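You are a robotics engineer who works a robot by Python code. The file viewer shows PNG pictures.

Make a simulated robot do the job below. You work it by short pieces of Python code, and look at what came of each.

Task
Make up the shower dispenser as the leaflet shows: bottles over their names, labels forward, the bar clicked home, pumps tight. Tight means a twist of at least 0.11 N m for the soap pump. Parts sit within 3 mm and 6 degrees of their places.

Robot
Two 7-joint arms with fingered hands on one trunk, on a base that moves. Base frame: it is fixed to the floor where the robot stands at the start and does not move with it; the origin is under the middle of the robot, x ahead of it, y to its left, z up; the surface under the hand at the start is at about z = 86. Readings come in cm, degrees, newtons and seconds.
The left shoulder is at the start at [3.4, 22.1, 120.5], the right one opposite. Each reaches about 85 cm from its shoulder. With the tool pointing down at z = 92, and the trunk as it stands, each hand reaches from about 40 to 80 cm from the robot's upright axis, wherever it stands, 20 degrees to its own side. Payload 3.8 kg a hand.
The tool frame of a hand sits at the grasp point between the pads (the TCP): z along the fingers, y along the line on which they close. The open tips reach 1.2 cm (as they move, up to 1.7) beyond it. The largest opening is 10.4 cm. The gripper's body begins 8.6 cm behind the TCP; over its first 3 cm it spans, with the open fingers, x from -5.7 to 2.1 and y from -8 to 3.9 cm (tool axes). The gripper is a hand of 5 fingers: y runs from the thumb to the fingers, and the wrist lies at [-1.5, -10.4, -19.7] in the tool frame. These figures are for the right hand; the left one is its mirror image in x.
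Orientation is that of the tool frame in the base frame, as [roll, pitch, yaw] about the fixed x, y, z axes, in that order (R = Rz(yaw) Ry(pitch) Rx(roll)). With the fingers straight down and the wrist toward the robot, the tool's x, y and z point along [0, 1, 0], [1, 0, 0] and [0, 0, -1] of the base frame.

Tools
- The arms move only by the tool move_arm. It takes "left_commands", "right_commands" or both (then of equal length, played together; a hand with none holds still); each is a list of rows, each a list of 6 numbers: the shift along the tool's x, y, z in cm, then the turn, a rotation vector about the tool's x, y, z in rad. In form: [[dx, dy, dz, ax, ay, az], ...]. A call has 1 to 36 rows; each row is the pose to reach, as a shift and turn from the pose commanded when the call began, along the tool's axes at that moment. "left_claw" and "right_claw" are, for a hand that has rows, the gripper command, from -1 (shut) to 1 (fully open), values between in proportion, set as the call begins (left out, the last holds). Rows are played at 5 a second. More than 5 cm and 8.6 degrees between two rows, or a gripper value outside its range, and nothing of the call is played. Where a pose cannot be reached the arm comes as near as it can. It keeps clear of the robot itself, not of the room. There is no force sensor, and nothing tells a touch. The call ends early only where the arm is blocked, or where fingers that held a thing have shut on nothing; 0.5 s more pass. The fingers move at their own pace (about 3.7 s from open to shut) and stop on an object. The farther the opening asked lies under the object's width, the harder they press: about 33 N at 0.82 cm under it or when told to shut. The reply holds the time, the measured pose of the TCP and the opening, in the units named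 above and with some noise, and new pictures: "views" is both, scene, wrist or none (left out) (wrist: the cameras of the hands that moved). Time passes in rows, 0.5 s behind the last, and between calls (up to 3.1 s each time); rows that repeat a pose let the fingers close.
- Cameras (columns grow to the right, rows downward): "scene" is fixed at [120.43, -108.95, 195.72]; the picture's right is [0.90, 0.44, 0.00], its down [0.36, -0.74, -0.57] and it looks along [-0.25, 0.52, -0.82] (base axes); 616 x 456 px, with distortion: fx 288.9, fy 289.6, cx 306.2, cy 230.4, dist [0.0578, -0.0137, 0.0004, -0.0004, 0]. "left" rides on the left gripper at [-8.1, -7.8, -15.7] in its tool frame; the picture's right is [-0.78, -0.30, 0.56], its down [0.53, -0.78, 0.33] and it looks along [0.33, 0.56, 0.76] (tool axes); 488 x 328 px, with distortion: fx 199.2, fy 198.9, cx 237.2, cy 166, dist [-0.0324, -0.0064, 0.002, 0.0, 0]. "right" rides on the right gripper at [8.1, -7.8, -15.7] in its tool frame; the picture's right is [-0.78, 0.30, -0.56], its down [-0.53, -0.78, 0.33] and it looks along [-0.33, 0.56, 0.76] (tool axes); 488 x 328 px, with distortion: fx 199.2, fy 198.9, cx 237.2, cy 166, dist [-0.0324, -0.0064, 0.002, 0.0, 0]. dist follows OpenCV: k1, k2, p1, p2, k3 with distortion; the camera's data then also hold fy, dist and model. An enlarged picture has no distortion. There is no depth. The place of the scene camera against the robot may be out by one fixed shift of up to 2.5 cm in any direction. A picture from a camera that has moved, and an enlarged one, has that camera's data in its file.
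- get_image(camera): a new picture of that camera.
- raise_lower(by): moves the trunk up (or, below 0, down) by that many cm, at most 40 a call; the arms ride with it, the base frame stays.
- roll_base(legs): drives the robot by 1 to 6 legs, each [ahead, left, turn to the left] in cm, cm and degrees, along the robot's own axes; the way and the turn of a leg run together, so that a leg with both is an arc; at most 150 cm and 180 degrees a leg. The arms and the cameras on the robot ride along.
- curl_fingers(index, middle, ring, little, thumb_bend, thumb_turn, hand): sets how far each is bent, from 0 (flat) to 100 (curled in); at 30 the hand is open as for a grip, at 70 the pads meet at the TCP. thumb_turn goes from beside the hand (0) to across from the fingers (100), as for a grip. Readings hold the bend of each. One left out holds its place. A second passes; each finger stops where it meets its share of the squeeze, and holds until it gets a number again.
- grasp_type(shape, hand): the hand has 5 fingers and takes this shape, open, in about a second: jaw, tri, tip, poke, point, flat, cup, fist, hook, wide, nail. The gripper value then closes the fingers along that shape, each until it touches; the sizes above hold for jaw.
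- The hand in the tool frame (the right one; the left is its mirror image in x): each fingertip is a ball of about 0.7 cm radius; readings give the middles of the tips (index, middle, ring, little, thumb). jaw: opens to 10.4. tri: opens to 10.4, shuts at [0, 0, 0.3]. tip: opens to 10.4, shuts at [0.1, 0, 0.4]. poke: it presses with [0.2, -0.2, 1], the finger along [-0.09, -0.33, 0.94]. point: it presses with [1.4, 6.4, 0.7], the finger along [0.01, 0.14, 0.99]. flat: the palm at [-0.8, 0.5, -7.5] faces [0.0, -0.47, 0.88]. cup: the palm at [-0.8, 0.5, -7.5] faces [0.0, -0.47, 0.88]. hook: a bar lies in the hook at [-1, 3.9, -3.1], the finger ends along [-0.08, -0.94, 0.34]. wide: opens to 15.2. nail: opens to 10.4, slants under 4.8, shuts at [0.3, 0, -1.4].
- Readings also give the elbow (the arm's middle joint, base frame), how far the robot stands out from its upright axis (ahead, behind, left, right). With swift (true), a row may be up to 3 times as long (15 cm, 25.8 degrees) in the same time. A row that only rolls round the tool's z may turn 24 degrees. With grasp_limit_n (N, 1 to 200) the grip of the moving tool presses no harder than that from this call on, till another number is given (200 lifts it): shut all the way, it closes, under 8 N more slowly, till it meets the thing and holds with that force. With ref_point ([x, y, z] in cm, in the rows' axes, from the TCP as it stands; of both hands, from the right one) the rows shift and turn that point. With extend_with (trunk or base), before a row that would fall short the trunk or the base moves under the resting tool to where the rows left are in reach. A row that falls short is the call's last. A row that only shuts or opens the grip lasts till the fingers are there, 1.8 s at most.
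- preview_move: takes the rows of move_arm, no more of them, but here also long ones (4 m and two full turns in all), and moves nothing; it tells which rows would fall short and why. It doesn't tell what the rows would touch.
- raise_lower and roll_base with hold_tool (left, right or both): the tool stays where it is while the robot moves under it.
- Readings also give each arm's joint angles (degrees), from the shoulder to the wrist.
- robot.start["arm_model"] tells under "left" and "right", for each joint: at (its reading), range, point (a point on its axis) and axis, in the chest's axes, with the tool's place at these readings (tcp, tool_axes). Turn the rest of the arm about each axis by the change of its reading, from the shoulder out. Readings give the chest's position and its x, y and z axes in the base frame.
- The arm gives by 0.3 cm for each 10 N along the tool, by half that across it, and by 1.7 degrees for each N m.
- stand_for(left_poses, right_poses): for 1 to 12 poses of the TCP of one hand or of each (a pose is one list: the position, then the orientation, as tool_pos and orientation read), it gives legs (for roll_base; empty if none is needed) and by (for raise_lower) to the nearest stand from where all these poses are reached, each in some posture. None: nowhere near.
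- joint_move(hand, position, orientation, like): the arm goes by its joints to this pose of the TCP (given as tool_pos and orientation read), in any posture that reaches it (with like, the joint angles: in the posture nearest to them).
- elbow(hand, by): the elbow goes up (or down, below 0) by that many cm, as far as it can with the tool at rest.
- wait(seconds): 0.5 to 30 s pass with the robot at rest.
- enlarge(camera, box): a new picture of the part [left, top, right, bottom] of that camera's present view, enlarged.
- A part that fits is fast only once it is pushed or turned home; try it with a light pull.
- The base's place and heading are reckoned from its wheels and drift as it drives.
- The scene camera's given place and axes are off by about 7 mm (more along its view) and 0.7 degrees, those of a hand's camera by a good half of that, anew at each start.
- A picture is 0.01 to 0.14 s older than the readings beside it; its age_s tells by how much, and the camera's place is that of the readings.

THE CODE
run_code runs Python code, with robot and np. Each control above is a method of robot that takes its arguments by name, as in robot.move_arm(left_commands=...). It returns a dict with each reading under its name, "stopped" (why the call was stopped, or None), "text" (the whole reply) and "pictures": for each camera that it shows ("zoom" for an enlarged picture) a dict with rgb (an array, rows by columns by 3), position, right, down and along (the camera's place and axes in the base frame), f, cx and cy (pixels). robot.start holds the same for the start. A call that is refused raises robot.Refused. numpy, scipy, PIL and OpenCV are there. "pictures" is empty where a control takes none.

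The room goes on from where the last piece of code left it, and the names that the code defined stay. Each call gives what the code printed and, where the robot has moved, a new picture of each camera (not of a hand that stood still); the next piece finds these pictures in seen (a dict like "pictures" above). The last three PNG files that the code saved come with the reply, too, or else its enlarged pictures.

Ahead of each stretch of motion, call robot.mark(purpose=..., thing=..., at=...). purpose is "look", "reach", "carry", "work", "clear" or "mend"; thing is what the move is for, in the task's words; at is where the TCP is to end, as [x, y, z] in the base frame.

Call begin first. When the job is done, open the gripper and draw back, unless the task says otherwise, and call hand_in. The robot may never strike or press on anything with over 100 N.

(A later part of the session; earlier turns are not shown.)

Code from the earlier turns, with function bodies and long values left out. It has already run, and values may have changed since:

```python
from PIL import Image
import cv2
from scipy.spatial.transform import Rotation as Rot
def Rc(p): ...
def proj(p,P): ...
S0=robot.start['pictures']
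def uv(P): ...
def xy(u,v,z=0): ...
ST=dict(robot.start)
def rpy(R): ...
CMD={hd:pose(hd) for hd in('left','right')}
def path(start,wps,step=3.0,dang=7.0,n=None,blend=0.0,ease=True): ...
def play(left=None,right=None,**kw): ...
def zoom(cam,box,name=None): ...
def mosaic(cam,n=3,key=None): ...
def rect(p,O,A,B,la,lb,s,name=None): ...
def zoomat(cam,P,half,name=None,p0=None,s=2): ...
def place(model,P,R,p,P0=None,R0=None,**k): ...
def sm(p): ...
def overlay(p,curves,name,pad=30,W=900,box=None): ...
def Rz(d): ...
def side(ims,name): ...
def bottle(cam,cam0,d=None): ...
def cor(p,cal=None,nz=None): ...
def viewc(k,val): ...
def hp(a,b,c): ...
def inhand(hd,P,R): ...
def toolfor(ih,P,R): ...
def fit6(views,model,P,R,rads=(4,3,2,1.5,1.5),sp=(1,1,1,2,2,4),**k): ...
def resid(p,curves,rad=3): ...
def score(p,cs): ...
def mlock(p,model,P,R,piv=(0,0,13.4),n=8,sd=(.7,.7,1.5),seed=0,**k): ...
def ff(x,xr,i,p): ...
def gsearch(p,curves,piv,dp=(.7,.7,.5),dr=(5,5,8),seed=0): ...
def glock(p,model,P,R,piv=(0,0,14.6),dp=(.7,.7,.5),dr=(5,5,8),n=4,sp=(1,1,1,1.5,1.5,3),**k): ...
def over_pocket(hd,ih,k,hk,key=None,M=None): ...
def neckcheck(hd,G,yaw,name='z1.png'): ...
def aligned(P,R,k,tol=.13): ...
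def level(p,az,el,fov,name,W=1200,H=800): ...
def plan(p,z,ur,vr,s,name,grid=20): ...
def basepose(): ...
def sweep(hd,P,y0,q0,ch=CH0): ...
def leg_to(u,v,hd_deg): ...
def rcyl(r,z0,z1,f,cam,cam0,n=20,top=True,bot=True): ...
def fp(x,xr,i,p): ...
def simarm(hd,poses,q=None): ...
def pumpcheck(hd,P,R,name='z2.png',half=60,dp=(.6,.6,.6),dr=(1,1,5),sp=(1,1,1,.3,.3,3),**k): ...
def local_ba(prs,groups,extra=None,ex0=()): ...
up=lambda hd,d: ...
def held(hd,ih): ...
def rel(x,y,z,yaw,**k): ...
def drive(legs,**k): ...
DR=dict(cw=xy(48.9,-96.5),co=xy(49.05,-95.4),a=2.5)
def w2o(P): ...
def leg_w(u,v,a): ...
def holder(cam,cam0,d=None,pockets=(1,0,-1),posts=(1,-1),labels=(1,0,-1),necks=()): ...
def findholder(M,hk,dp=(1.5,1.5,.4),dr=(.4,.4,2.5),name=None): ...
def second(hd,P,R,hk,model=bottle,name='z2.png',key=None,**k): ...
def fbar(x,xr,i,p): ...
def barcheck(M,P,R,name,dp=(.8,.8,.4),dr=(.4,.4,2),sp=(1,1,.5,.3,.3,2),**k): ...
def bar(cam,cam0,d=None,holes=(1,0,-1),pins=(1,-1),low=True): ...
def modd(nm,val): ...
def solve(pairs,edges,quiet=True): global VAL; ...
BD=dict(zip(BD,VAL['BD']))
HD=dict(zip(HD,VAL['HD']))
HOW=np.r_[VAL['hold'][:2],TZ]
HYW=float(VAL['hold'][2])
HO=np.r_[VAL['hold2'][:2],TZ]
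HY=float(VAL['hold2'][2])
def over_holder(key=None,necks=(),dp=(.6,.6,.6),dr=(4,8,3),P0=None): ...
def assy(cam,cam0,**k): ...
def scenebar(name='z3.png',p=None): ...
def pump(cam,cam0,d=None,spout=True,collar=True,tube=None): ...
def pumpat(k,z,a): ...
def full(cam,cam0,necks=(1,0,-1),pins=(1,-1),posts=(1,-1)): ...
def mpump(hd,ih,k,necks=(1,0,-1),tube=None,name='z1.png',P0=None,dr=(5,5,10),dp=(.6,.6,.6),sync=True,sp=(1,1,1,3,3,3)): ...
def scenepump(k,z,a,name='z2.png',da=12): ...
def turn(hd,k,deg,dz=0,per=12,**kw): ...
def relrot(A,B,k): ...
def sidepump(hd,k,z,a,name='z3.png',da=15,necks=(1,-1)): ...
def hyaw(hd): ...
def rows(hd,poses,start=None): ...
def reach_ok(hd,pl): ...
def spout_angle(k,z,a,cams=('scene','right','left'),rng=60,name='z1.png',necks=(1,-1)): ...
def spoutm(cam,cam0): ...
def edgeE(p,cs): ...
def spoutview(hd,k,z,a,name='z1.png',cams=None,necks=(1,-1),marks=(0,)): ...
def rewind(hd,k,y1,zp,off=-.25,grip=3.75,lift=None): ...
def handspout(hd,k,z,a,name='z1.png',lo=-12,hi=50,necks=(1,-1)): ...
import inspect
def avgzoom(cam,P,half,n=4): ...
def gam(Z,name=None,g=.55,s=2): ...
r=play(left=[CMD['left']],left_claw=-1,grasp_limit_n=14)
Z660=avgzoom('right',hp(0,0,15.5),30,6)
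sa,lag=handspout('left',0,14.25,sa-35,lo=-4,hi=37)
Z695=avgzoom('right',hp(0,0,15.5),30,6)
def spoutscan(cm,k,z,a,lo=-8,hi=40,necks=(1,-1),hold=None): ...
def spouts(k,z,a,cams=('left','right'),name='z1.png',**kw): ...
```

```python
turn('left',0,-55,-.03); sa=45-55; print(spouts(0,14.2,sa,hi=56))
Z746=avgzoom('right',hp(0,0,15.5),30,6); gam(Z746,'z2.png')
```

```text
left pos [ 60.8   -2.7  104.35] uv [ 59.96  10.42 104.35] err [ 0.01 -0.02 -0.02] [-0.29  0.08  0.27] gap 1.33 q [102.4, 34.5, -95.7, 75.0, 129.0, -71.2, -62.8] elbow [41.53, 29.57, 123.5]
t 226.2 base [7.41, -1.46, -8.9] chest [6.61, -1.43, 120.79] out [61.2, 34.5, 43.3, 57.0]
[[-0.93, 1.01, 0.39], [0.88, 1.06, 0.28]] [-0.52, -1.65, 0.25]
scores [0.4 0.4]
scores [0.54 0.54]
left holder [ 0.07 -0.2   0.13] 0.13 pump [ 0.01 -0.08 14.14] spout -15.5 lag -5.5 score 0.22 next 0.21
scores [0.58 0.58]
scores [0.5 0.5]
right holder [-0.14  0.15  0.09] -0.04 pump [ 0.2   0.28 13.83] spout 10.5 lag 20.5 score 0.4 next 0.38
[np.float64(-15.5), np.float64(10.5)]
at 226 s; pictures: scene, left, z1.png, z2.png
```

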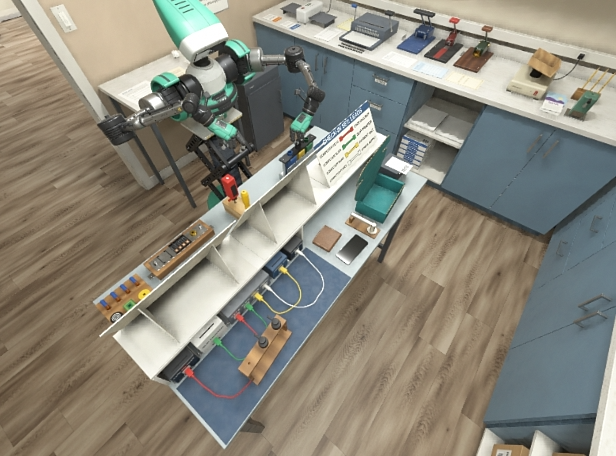

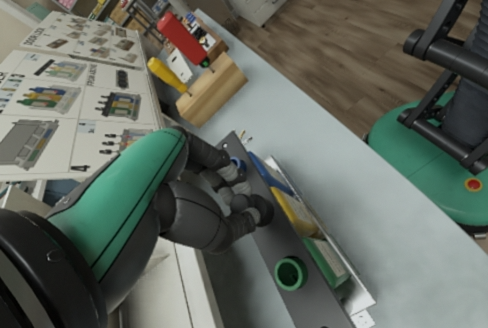

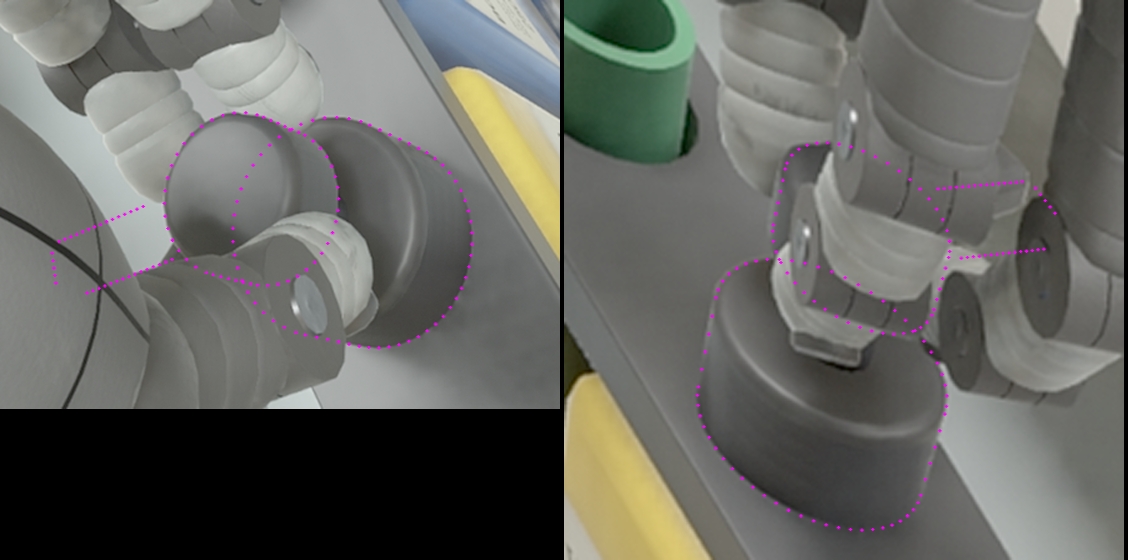

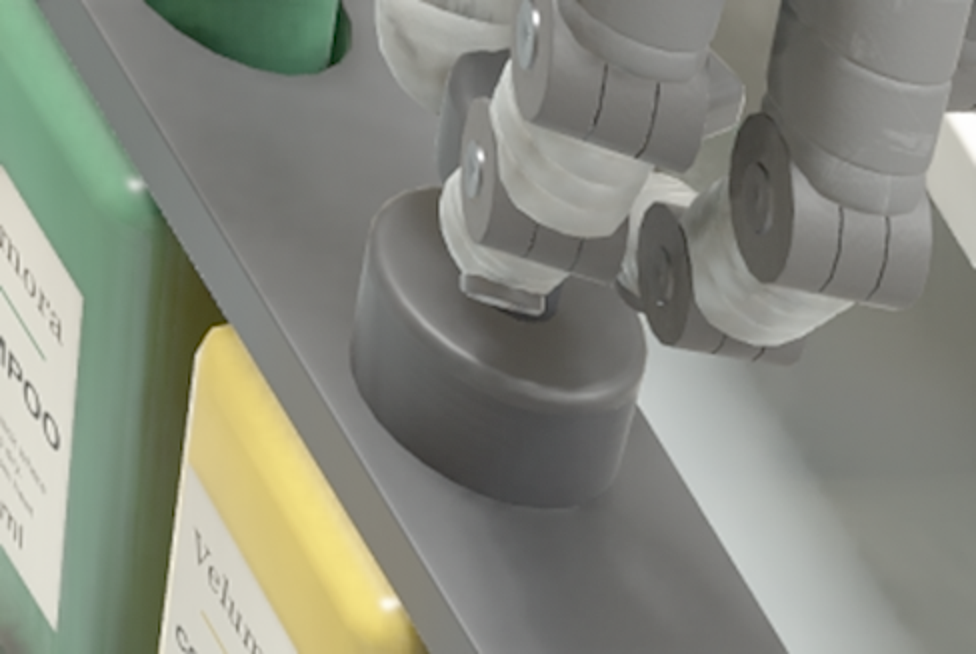

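```python
A=mosaic('left',4)
def campose(cm,n=30):
    Rs=[];Ps=[]
    for _ in range(n):
        p=zoom(cm,[200,150,260,190]); Rs.append(Rc(p).T); Ps.append(p['position'])
    R=Rot.from_matrix(np.array(Rs)); m=R.mean(); return np.mean(Ps,0),m.as_matrix(),np.degrees((R*m.inv()).as_rotvec().std(0))
c0=campose('left'); print(c0[2])
r=play(left=[CMD['left']],left_claw=-0.3); print(r['left_fingertips'])
B=mosaic('left',4); c1=campose('left'); print(c1[0]-c0[0],np.degrees(Rot.from_matrix(c1[1]@c0[1].T).as_rotvec()))
relrot(A,B,0)
print(spouts(0,14.2,15,lo=-20,hi=25,cams=('left','right','scene')))
```

```text
[0. 0. 0.]
left pos [ 60.85  -2.64 104.4 ] uv [ 60.    10.49 104.4 ] err [0.06 0.04 0.03] [-0.22 -0.04  0.07] gap 3.64 q [102.4, 34.4, -95.7, 74.9, 129.0, -71.3, -63.0] elbow [41.53, 29.57, 123.5]
t 227.9 base [7.41, -1.46, -8.9] chest [6.63, -1.45, 120.79] out [61.3, 34.5, 43.2, 57.0]
[[-0.86, 2.51, 0.45], [0.98, 2.5, 0.38], [2.52, -0.7, -5.59], [3.57, -0.8, -6.2], [0.01, -2.61, 0.29]]
[ 0.07 -0.04 -0.05] [ 0.08 -0.09 -0.17]
n 1266 med 0.6 shift [ 0.05 -0.01 -0.07] rot deg [0.155, -0.015, -0.14] twist Nm ~ 0.082
scores [0.41 0.41]
scores [0.69 0.69]
left holder [ 0.11 -0.23  0.15] 0.08 pump [ 0.02 -0.08 14.13] spout 20.0 lag 5.0 score 0.32 next 0.3
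scores [0.58 0.58]
scores [0.51 0.5 ]
right holder [-0.16  0.1   0.16] -0.08 pump [ 0.12  0.19 13.93] spout 4.5 lag -10.5 score 0.47 next 0.3
scores [0.57 0.57]
scene holder [ 4.41 -1.72  0.12] -2.95 pump [-0.13  0.17 13.94] spout 23.0 lag 8.0 score 0.8 next 0.37
[np.float64(20.0), np.float64(4.5), np.float64(23.0)]
at 228 s; pictures: scene, left, z1.png
```

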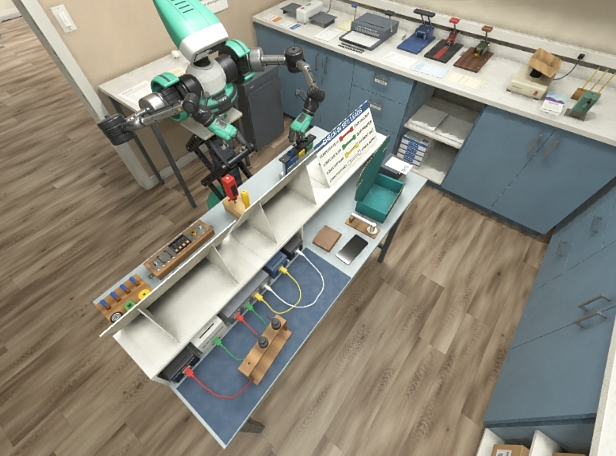

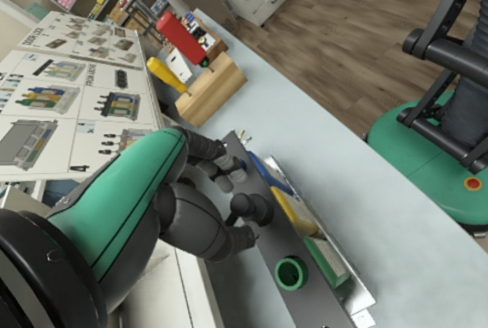

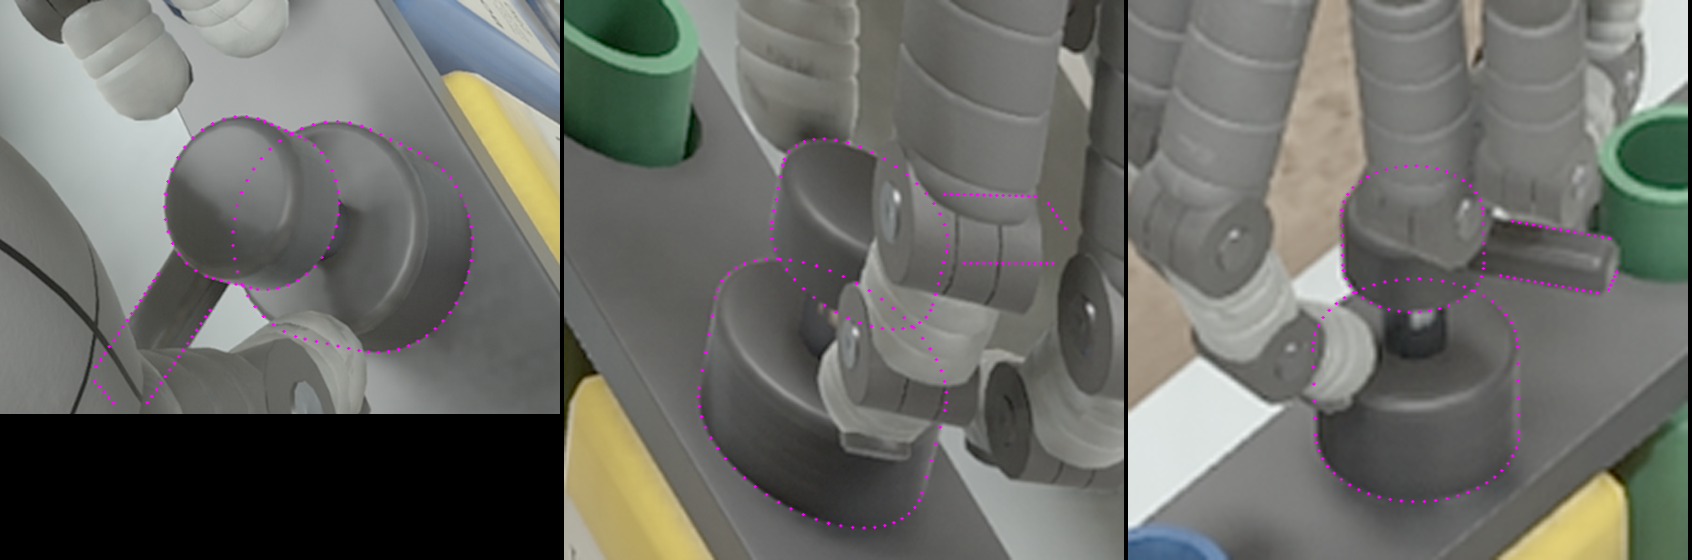

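```python
turn('left',0,27,-.05)
r=play(left=[CMD['left']],left_claw=-1,grasp_limit_n=30); print(r['left_fingertips'])
turn('left',0,-24,0)
A=mosaic('left',4); c0=campose('left',1)
print(spouts(0,14.2,5,lo=-12,hi=22,cams=('left','scene')))
```

```text
left pos [ 60.97  -2.69 104.26] uv [ 60.13  10.47 104.26] err [ 0.07 -0.01 -0.06] [-0.3  -0.05  0.07] gap 3.64 q [108.6, 41.8, -102.9, 90.0, 118.3, -52.9, -30.5] elbow [39.54, 33.35, 125.31]
t 228.9 base [7.41, -1.46, -8.9] chest [6.61, -1.45, 120.76] out [59.9, 34.5, 46.7, 57.0]
[[-0.86, 2.51, 0.45], [0.98, 2.5, 0.38]] [0.01, -2.61, 0.29]
left pos [ 60.97  -2.69 104.26] uv [ 60.13  10.47 104.26] err [ 0.07 -0.01 -0.06] [-0.39 -0.07 -0.13] gap 1.03 q [108.6, 41.8, -102.8, 90.0, 118.4, -53.0, -30.8] elbow [39.54, 33.35, 125.31]
t 230.8 base [7.41, -1.46, -8.9] chest [6.62, -1.45, 120.76] out [59.9, 34.5, 46.7, 57.0]
[[-0.96, 1.07, 0.45], [0.92, 0.89, 0.29], [2.43, -0.7, -5.96], [3.56, -0.84, -6.58], [0.03, -1.68, 0.24]]
left pos [ 60.67  -2.7  104.42] uv [ 59.83  10.39 104.42] err [-0.13 -0.02  0.1 ] [-0.34  0.29  0.17] gap 1.0 q [102.6, 35.4, -96.1, 76.6, 128.2, -69.0, -59.8] elbow [41.21, 30.47, 123.61]
t 232.1 base [7.41, -1.46, -8.9] chest [6.6, -1.48, 120.91] out [60.7, 34.5, 43.7, 57.0]
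[[-0.69, 1.27, 0.34], [0.97, 0.65, 0.18]] [-0.42, -1.62, 0.18]
scores [0.46 0.46]
scores [0.59 0.58]
left holder [-0.03 -0.4   0.19] -0.21 pump [-0.15 -0.18 14.14] spout 21.0 lag 16.0 score 0.2 next 0.18
scores [0.5  0.48]
scene holder [ 4.41 -1.72  0.12] -2.95 pump [-0.08 -0.22 14.3 ] spout 23.5 lag 18.5 score 0.65 next 0.35
[np.float64(21.0), np.float64(23.5)]
at 232 s; pictures: scene, left, z1.png
```

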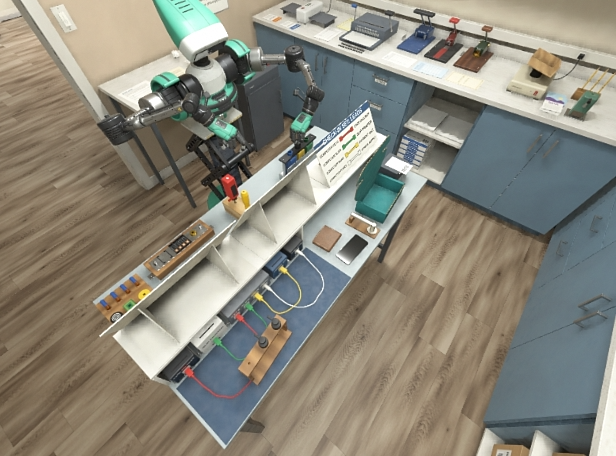

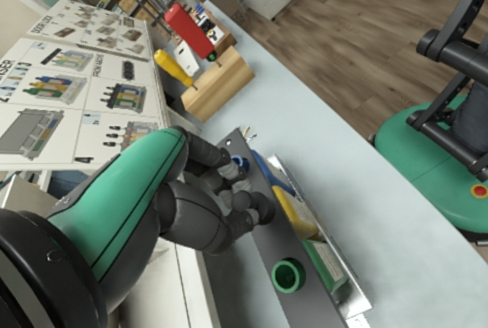

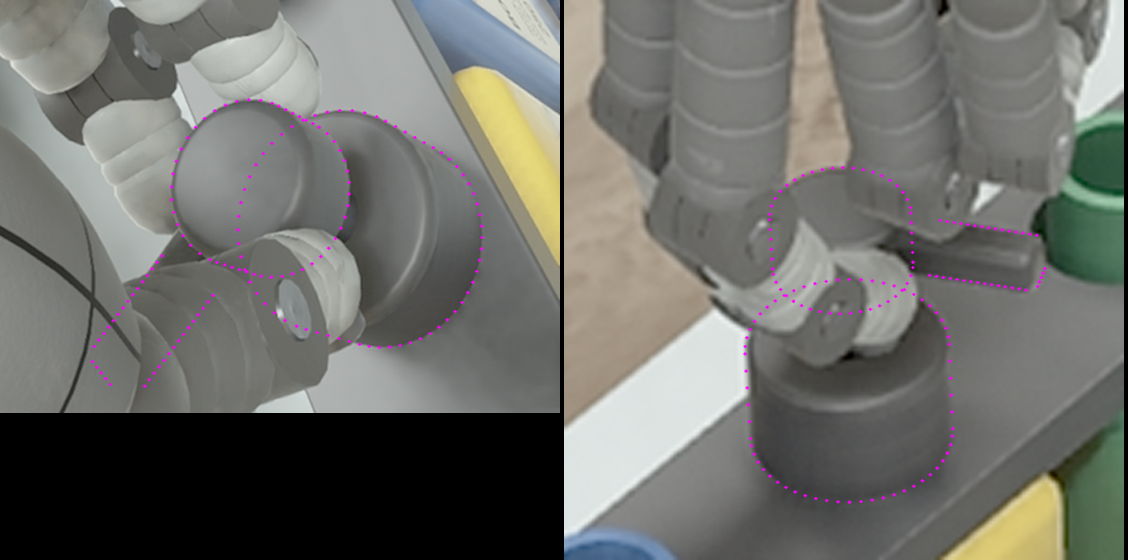

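```python
a=gam(avgzoom('left',hp(-2.5,13,0.5),30,3),g=.9,s=1); b=gam(avgzoom('right',hp(-1,-13,0.5),40,3),g=.9,s=1); c=gam(avgzoom('scene',HOW+Rz(HYW)@[0,-11,3],30,3),g=.9,s=1)
side([a,b,c],'z1.png')
r=robot.get_image(camera='right'); Image.fromarray(r['pictures']['right']['rgb']).resize((976,656)).save('z2.png')
print(r['text'][:1500]); print({k:v for k,v in ST.items() if 'left' in k})
```

```text
Traceback (most recent call last):
  File "code120", line 2, in <module>
    side([a,b,c],'z1.png')
    ~~~~^^^^^^^^^^^^^^^^^^
  File "code19", line 76, in side
    H=max(i.shape[0] for i in ims); Image.fromarray(np.hstack([np.pad(i,((0,H-i.shape[0]),(0,4),(0,0))) for i in ims])).save(name)
  File "code19", line 76, in <genexpr>
    H=max(i.shape[0] for i in ims); Image.fromarray(np.hstack([np.pad(i,((0,H-i.shape[0]),(0,4),(0,0))) for i in ims])).save(name)
          ^^^^^^^
AttributeError: 'Image' object has no attribute 'shape'. Did you mean: 'save'?
at 232 s; pictures: 1891_zoom.png, 1892_zoom.png, 1893_zoom.png
```

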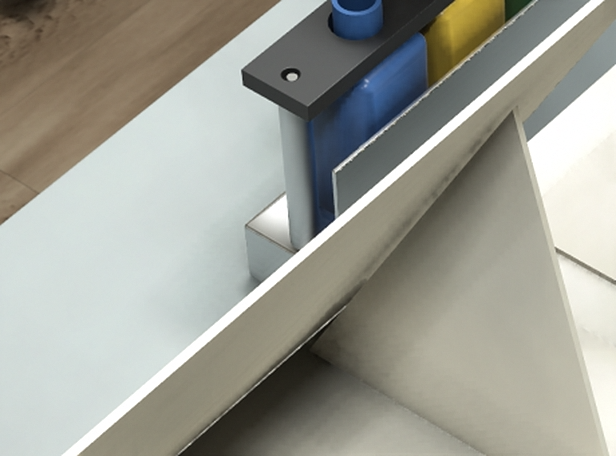

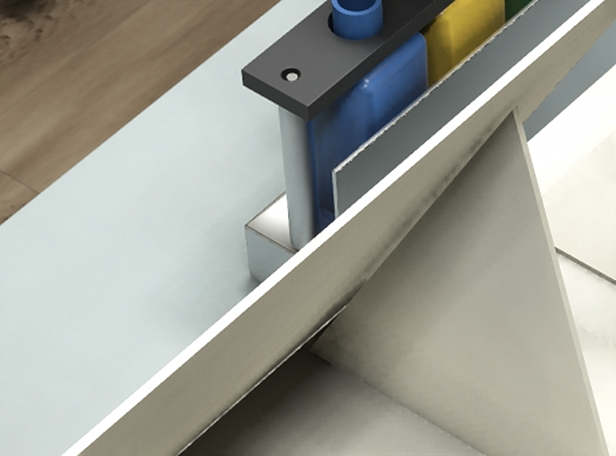

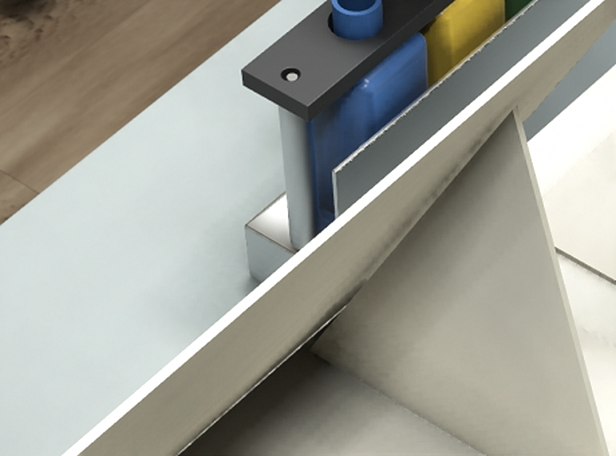

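```python
side([np.array(t) for t in (a,b)],'z1.png')
r=robot.get_image(camera='right'); Image.fromarray(r['pictures']['right']['rgb']).resize((976,656)).save('z2.png')
print({k:v for k,v in ST.items() if 'left' in k})
# track the blue-end pin of the bar in all stored scene zooms
pin=HOW+Rz(HYW)@[0,-11.2,14.3]
def patch(q,P,w=3.0,s=30):
    q=cor(q); return rect(q,P-w*q['right']-w*q['down'],q['right'],q['down'],2*w,2*w,s)
S_=cor(dict(S0['scene'],cam='scene')) if 'cam' not in S0['scene'] else cor(S0['scene'])
cur=zoomat('scene',HOW+[0,0,16],40)
g0=cv2.cvtColor(patch(cur,pin),cv2.COLOR_RGB2GRAY).astype(np.float32); ims=[patch(cur,pin)]
for n_ in ['sT','zs0','zs1','zs2','zs3','zs4','zs5','zs6']:
    v=globals()[n_]
    if v.get('cam')!='scene': print(n_,v.get('cam')); continue
    im=patch(v,pin); ims.append(im); g=cv2.cvtColor(im,cv2.COLOR_RGB2GRAY).astype(np.float32)
    m=cv2.matchTemplate(g,g0[40:-40,40:-40],cv2.TM_CCOEFF_NORMED); j=np.unravel_index(m.argmax(),m.shape); print(n_,(np.array(j)-40)/30,m.max())
side(ims,'z3.png')
```

```text
{'left_tool_pos': [60.67, -2.7, 104.42], 'left_orientation': [179.6, 0.2, -13.4], 'left_finger_gap': 1.0, 'left_shape': 'tri', 'left_bend': [65.0, 71.0, 100.0, 100.0, 62.0, 100.0], 'left_fingertips': [[-0.69, 1.27, 0.34], [0.97, 0.65, 0.18], [2.54, -0.53, -6.62], [3.75, -0.63, -7.11], [-0.42, -1.62, 0.18]], 'left_joint angles': [102.6, 35.4, -96.1, 76.6, 128.2, -69.0, -59.8], 'left_elbow': [41.21, 30.47, 123.61], 'trunk travel left (down, up)': [-28.0, 17.6], "left joints allow a turn about the tool's z of": [60.0, -230.0]}
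sT [-1.33 -1.33] 0.0
zs0 [-0.03  0.03] 0.9793379
zs1 [-0.1   0.03] 0.94257444
zs2 [-0.03  0.03] 0.5740056
zs3 [-0.2 -0.4] 0.59353673
zs4 [0.03 0.  ] 0.912873
zs5 [0.03 0.  ] 0.6786573
zs6 [ 0.   -0.03] 0.6624078
at 232 s; pictures: z1.png, z2.png, z3.png
```

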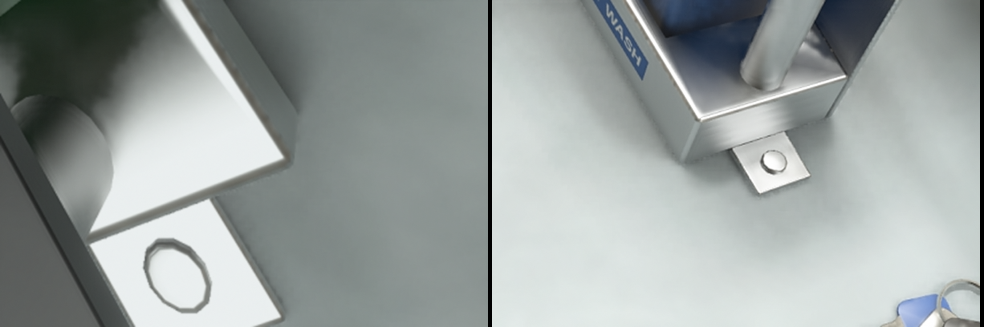

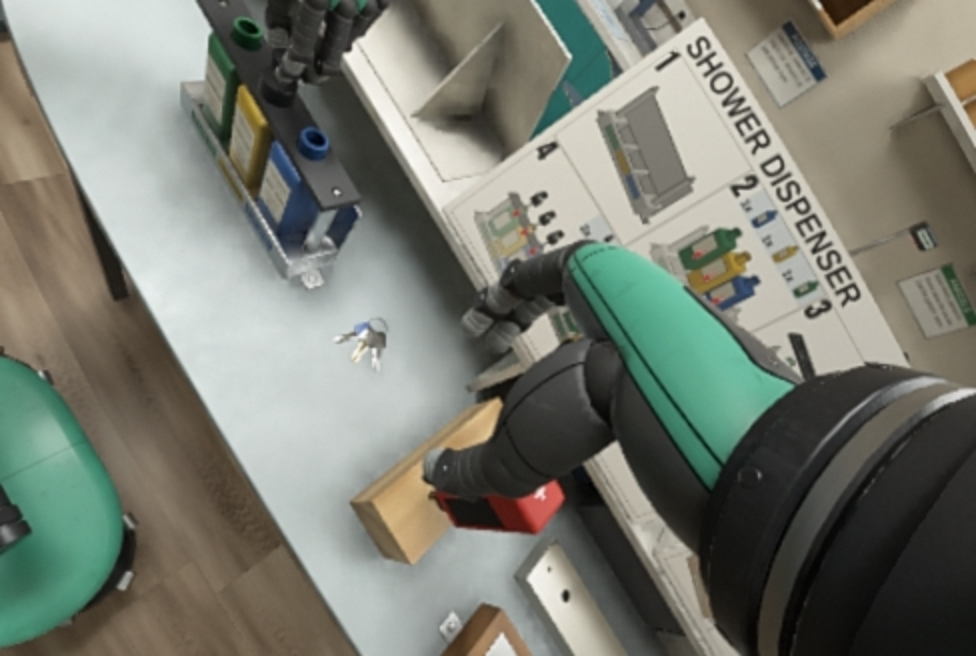

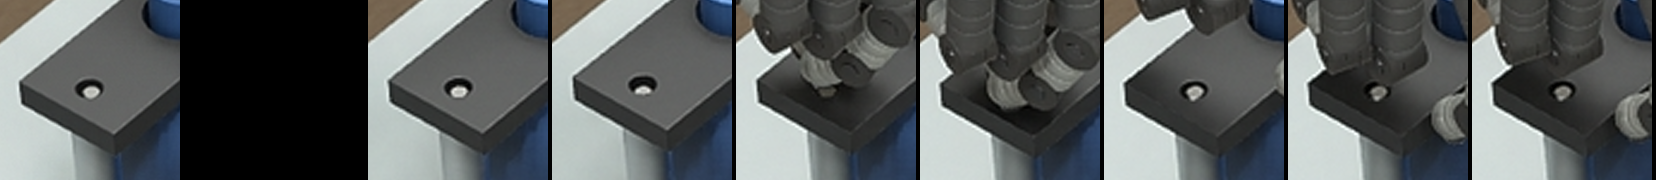

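```python
A=mosaic('left',4); c0=campose('left',1); AR=mosaic('right',4)
SA=avgzoom('scene',HOW+[0,0,16],36,4)
r=play(left=[CMD['left']],left_claw=-0.2); print(r['left_fingertips'])
B=mosaic('left',4); c1=campose('left',1); print(c1[0]-c0[0],np.degrees(Rot.from_matrix(c1[1]@c0[1].T).as_rotvec())); BR=mosaic('right',4)
relrot(A,B,0); relrot(AR,BR,0)
SB=avgzoom('scene',HOW+[0,0,16],36,4); side([np.array(gam(t,s=1)) for t in (SA,SB)],'z2.png')
print(spouts(0,14.2,15,lo=-12,hi=15,cams=('left','scene')))
```

```text
left pos [ 60.7   -2.65 104.37] uv [ 59.85  10.45 104.37] err [-0.1   0.03  0.05] [-0.27  0.17 -0.13] gap 4.09 q [102.5, 35.5, -96.0, 76.5, 128.3, -69.2, -60.2] elbow [41.21, 30.47, 123.61]
t 233.9 base [7.41, -1.46, -8.9] chest [6.63, -1.51, 120.91] out [60.7, 34.5, 43.7, 57.1]
[[-0.86, 2.79, 0.42], [0.79, 2.81, 0.37], [2.49, -0.56, -5.57], [3.7, -0.74, -6.23], [-0.02, -2.93, 0.3]]
[ 0.22  0.1  -0.07] [ 0.05  0.03 -0.3 ]
n 1077 med 0.93 shift [ 0.    0.08 -0.04] rot deg [0.021, 0.019, -0.342] twist Nm ~ 0.201
n 946 med 0.67 shift [ 0.04 -0.01 -0.01] rot deg [-0.014, 0.024, -0.019] twist Nm ~ 0.011
scores [0.48 0.48]
scores [0.77 0.76]
left holder [ 0.13 -0.32  0.15] -0.09 pump [-0.14 -0.11 14.08] spout 22.0 lag 7.0 score 0.48 next 0.27
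scores [0.59 0.59]
scene holder [ 4.41 -1.72  0.12] -2.95 pump [-0.11 -0.11 14.24] spout 25.0 lag 10.0 score 0.7 next 0.3
[np.float64(22.0), np.float64(25.0)]
at 234 s; pictures: scene, left, z2.png, z1.png
```

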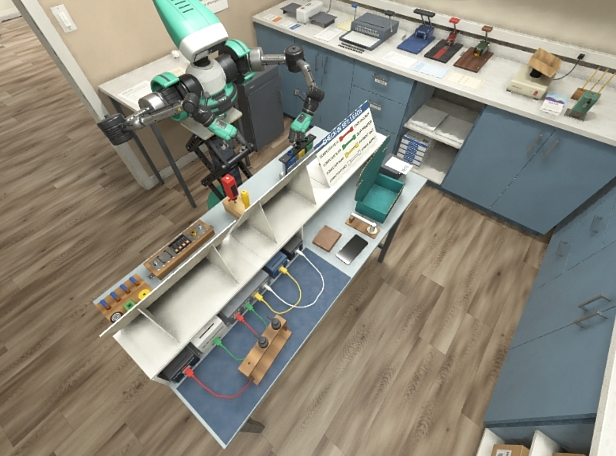

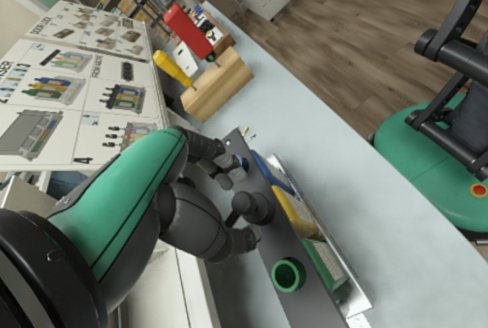

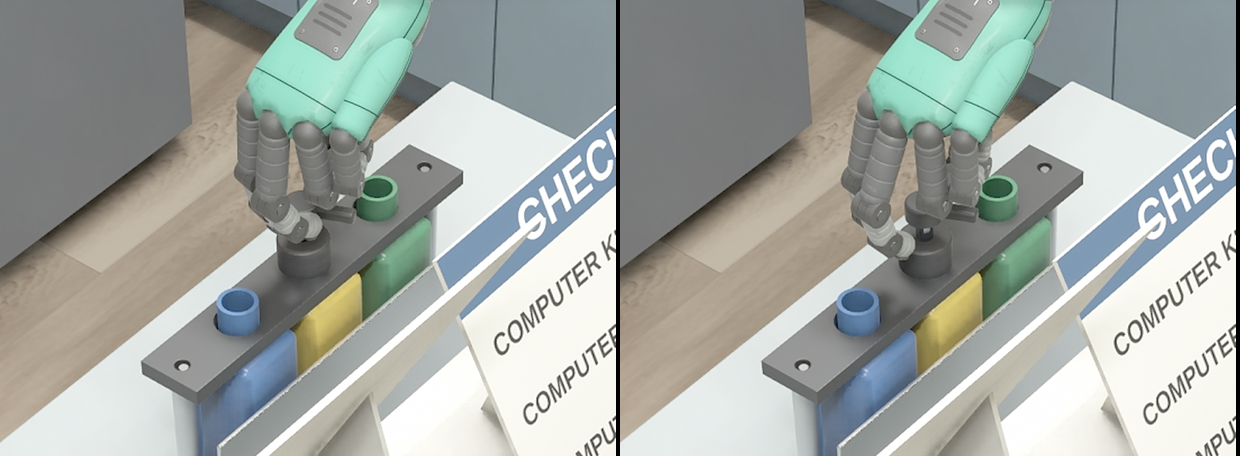

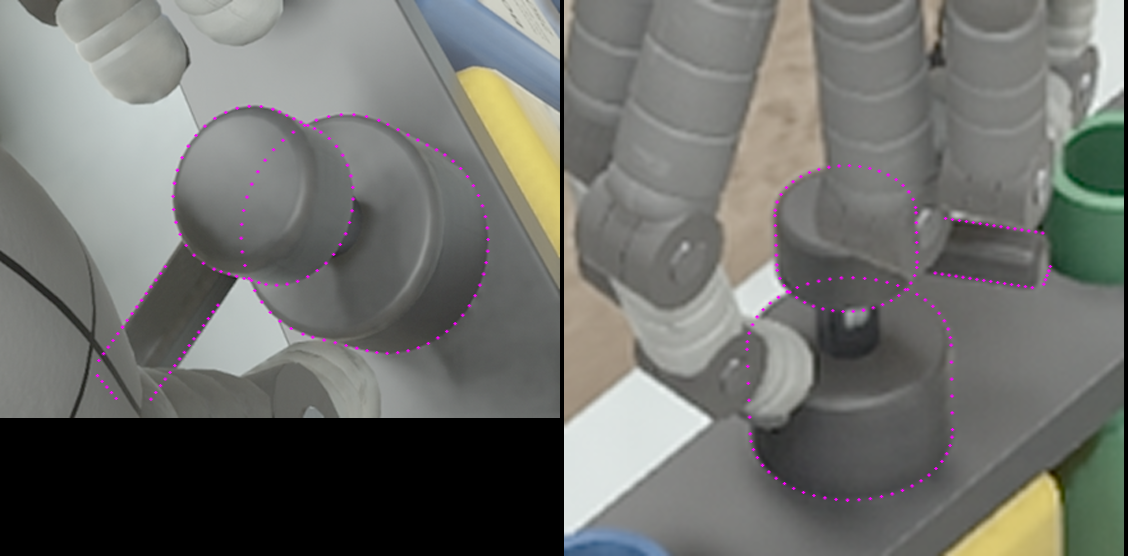

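```python
SM=mosaic('scene',3); q=cor(SM)
plan(q,86,(20,180),(-150,20),5,'z1.png')
plan(q,0,(-40,230),(-260,40),3,'z2.png')
p=zoomat('scene',xy(105,-72,97),110,'z3.png')
```

```text
at 234 s; pictures: z1.png, z2.png, z3.png
```

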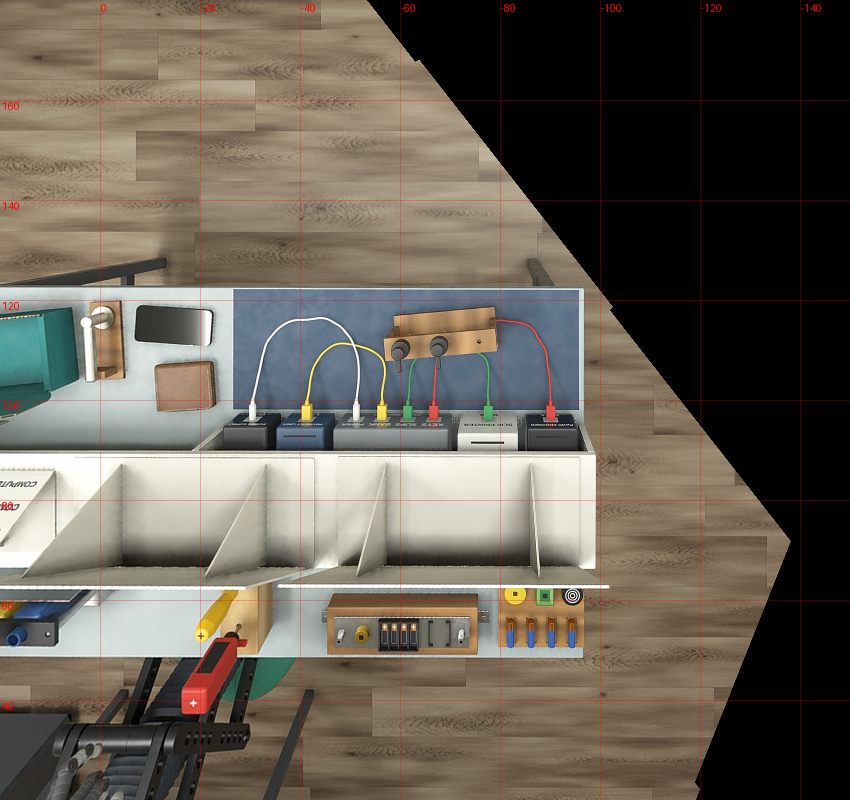

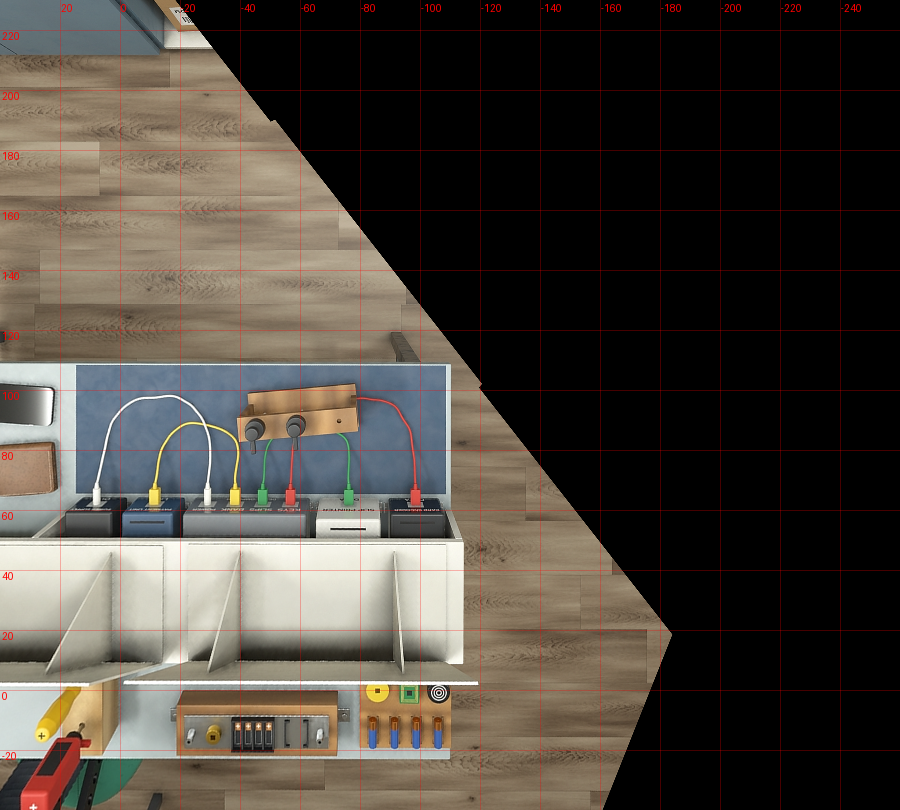

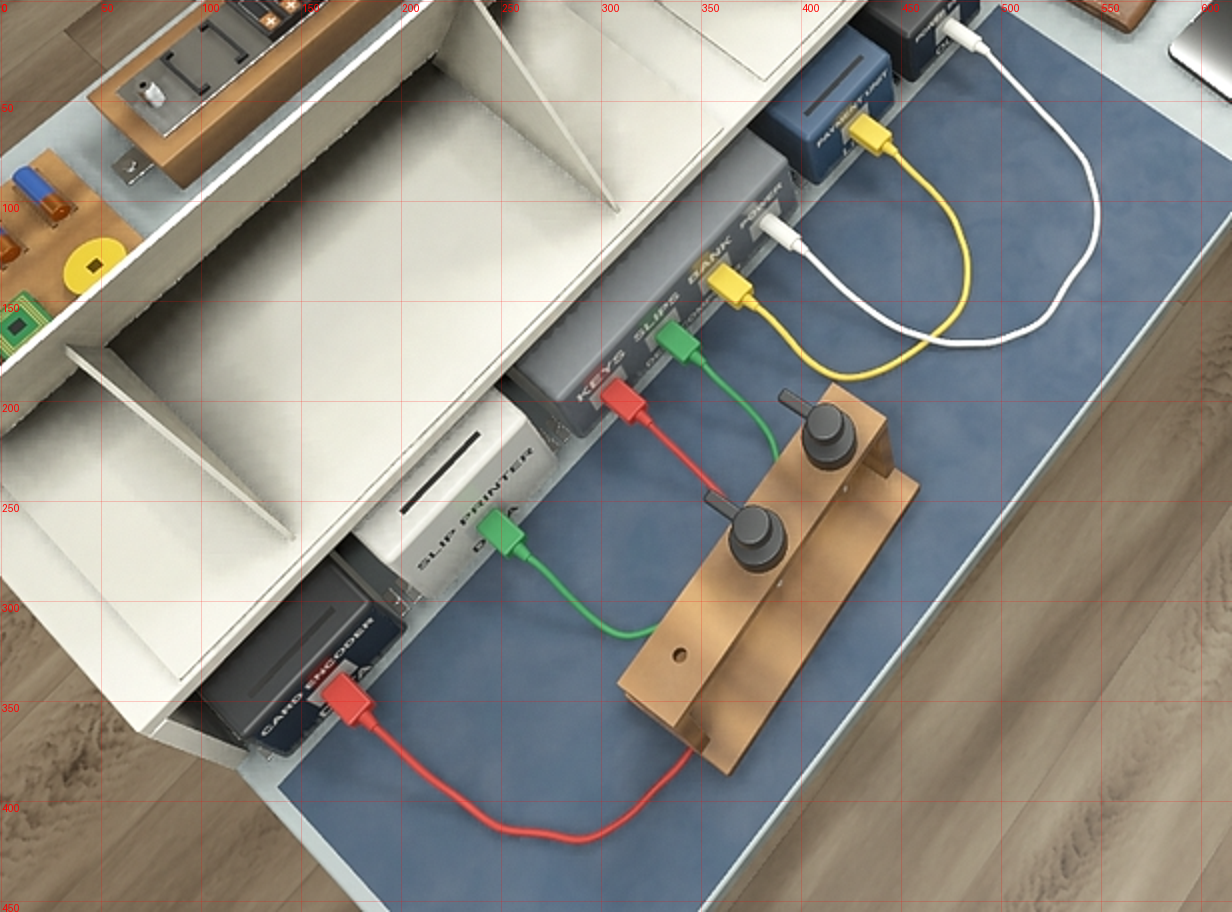

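```python
DR.update(cw=np.r_[HOW[:2],0],co=np.r_[HO[:2],0],a=HY-HYW)
def o2w(P): return DR['cw']+Rz(-DR['a'])@(np.array(P)-DR['co'])
def base_w(): b=uv(o2w(basepose()[0])); return b[0],b[1],ST['robot x, y, heading'][2]+12.4-DR['a']
def legs_w(*pts):
    out=[]; a=base_w()
    for b in pts:
        t=(b[2]-a[2]+180)%360-180; d=Rz(a[2]+t/2).T@np.array([b[0]-a[0],b[1]-a[1],0])/np.sinc(np.radians(t)/2/np.pi); out.append([d[0],d[1],t]); a=b
    return out
print(base_w())
tg=rel(44,16,116,-40); pl=path(CMD['left'],[up('left',5),tg],step=3,blend=3)
if reach_ok('left',pl):
    robot.mark(purpose='clear',thing='soap pump on the middle bottle',at=[float(v) for v in tg[0]])
    play(left=pl,left_claw=-0.1)
    print(spouts(0,14.2,22,lo=-12,hi=12,cams=('left','right','scene')))
    print(np.round(legs_w((12,-108,0),(86,-160,75),(160,-110,140)),1))
    p=zoomat('left',hp(0,0,9),110,'z2.png')
```

```text
(np.float64(11.75725579938349), np.float64(2.1515903223349238), 0.5463365734379231)
every row is in reach
left pos [ 53.31   7.58 115.99] uv [ 50.44  18.85 115.99] err [-0.05  0.04 -0.01] [-0.21  0.08  0.1 ] gap 4.5 q [130.9, 66.3, -103.4, 118.3, 104.0, -64.5, 13.5] elbow [29.82, 43.33, 128.66]
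t 236.7 base [7.41, -1.46, -8.9] chest [6.63, -1.49, 120.9] out [50.2, 34.5, 54.7, 57.0]
scores [0.68 0.68]
scores [0.81 0.81]
left holder [ 0.04 -0.13  0.07] -0.21 pump [-0.16 -0.09 14.19] spout 22.0 lag 0.0 score 0.81 next 0.13
scores [0.65 0.65]
scores [0.78 0.78]
right holder [-0.01  0.26 -0.1 ] 0.09 pump [-0.09  0.1  14.11] spout 25.0 lag 3.0 score 0.8 next 0.2
scores [0.77 0.77]
scene holder [ 4.41 -1.72  0.12] -2.95 pump [-0.23  0.04 14.07] spout 25.0 lag 3.0 score 0.81 next 0.13
[np.float64(22.0), np.float64(25.0), np.float64(25.0)]
[[  -0.3 -110.2   -0.5]
 [  29.1  -92.8   75. ]
 [  26.9  -90.4   65. ]]
at 237 s; pictures: scene, left, z1.png, z2.png
```

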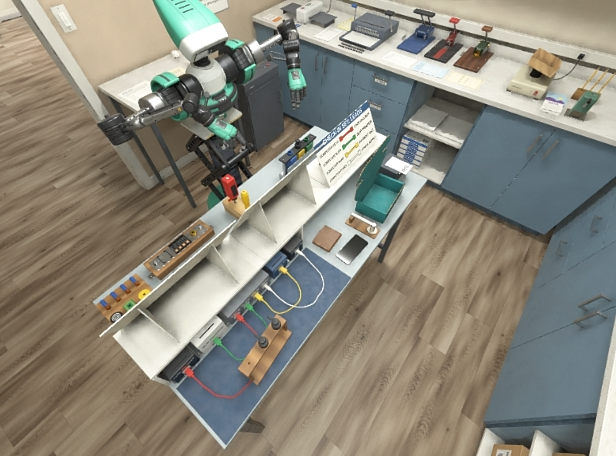

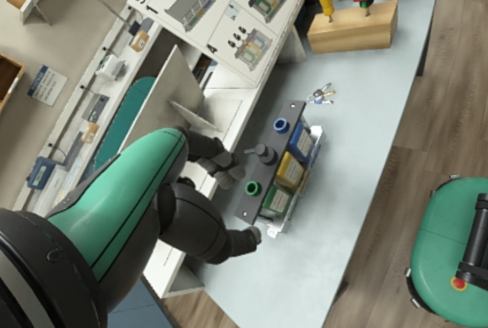

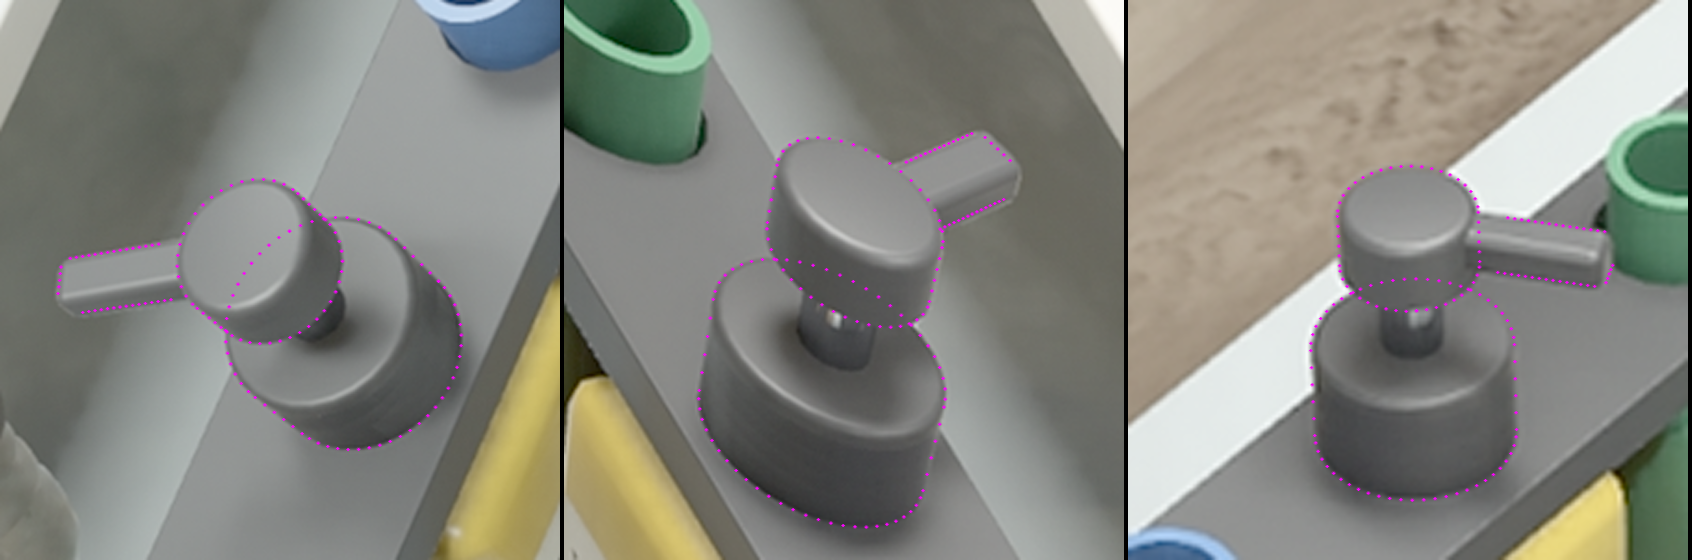

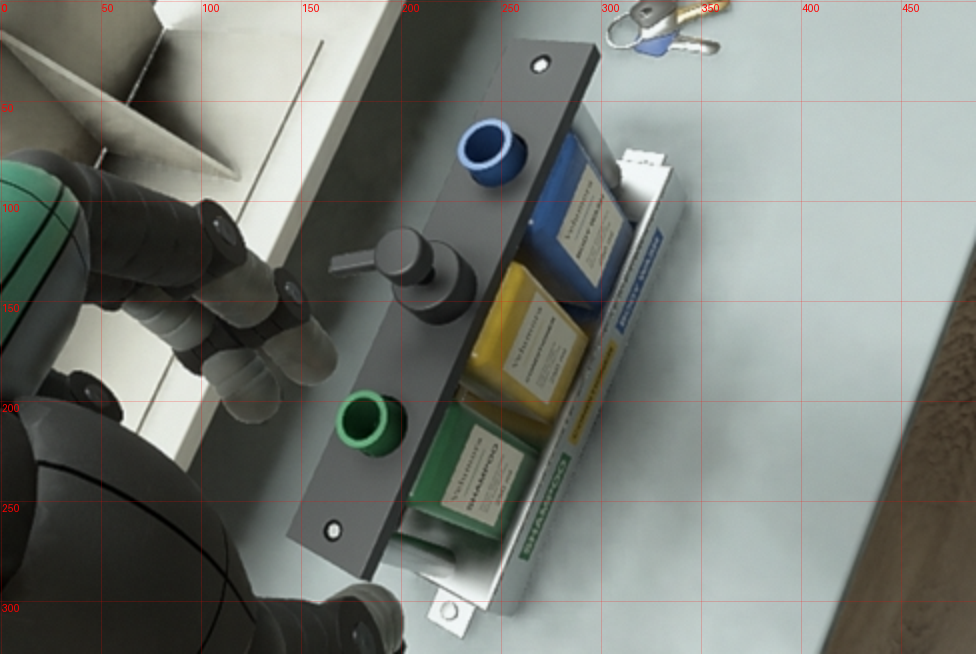

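```python
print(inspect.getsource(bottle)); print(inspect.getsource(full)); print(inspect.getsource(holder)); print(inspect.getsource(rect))
ML=mosaic('left',5); MR=mosaic('right',5)
for M,nm in((ML,'z1.png'),(MR,'z2.png')):
    q=cor(M); Ph,Rh=glock(q,full,HO,Rz(HY),piv=(0,0,14),dp=(.8,.8,.4),dr=(.3,.3,.6),sp=(.3,.3,.3,.2,.2,.2),n=2,necks=(1,-1)); M['H']=(Ph,Rh)
    Image.fromarray(rect(q,Ph+Rh@[-2.0,13,15],-Rh[:,1],-Rh[:,2],26,15,40)).save(nm)
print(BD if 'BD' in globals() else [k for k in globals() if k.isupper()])
```

```text
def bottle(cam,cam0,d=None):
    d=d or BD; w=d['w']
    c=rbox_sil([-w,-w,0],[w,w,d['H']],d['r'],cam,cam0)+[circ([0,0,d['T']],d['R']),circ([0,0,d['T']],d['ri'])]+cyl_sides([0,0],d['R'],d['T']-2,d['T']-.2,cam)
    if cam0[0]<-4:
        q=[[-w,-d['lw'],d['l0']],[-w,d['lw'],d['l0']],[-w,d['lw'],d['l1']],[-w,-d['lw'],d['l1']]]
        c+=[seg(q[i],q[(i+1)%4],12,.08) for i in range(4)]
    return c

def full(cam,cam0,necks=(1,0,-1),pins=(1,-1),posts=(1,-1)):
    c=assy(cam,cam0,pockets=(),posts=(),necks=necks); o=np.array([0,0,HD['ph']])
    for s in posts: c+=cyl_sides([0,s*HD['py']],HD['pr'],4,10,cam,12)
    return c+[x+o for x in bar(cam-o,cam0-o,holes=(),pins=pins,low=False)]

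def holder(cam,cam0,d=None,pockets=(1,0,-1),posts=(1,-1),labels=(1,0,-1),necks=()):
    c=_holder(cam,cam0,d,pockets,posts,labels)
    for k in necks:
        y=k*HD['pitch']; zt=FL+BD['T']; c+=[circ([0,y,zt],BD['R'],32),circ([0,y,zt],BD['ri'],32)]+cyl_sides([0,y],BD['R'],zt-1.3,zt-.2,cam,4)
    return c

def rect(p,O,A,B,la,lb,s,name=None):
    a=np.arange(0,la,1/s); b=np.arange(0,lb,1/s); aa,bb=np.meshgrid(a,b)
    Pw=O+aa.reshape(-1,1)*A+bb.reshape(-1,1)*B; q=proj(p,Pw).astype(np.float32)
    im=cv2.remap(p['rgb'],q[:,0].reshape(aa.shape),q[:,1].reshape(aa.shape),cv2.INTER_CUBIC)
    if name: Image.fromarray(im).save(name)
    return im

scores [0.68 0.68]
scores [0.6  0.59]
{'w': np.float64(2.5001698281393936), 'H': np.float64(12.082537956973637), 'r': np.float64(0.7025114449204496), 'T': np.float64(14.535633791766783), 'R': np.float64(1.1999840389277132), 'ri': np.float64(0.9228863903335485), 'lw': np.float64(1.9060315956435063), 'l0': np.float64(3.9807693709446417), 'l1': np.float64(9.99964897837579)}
at 237 s; pictures: z1.png, z2.png
```

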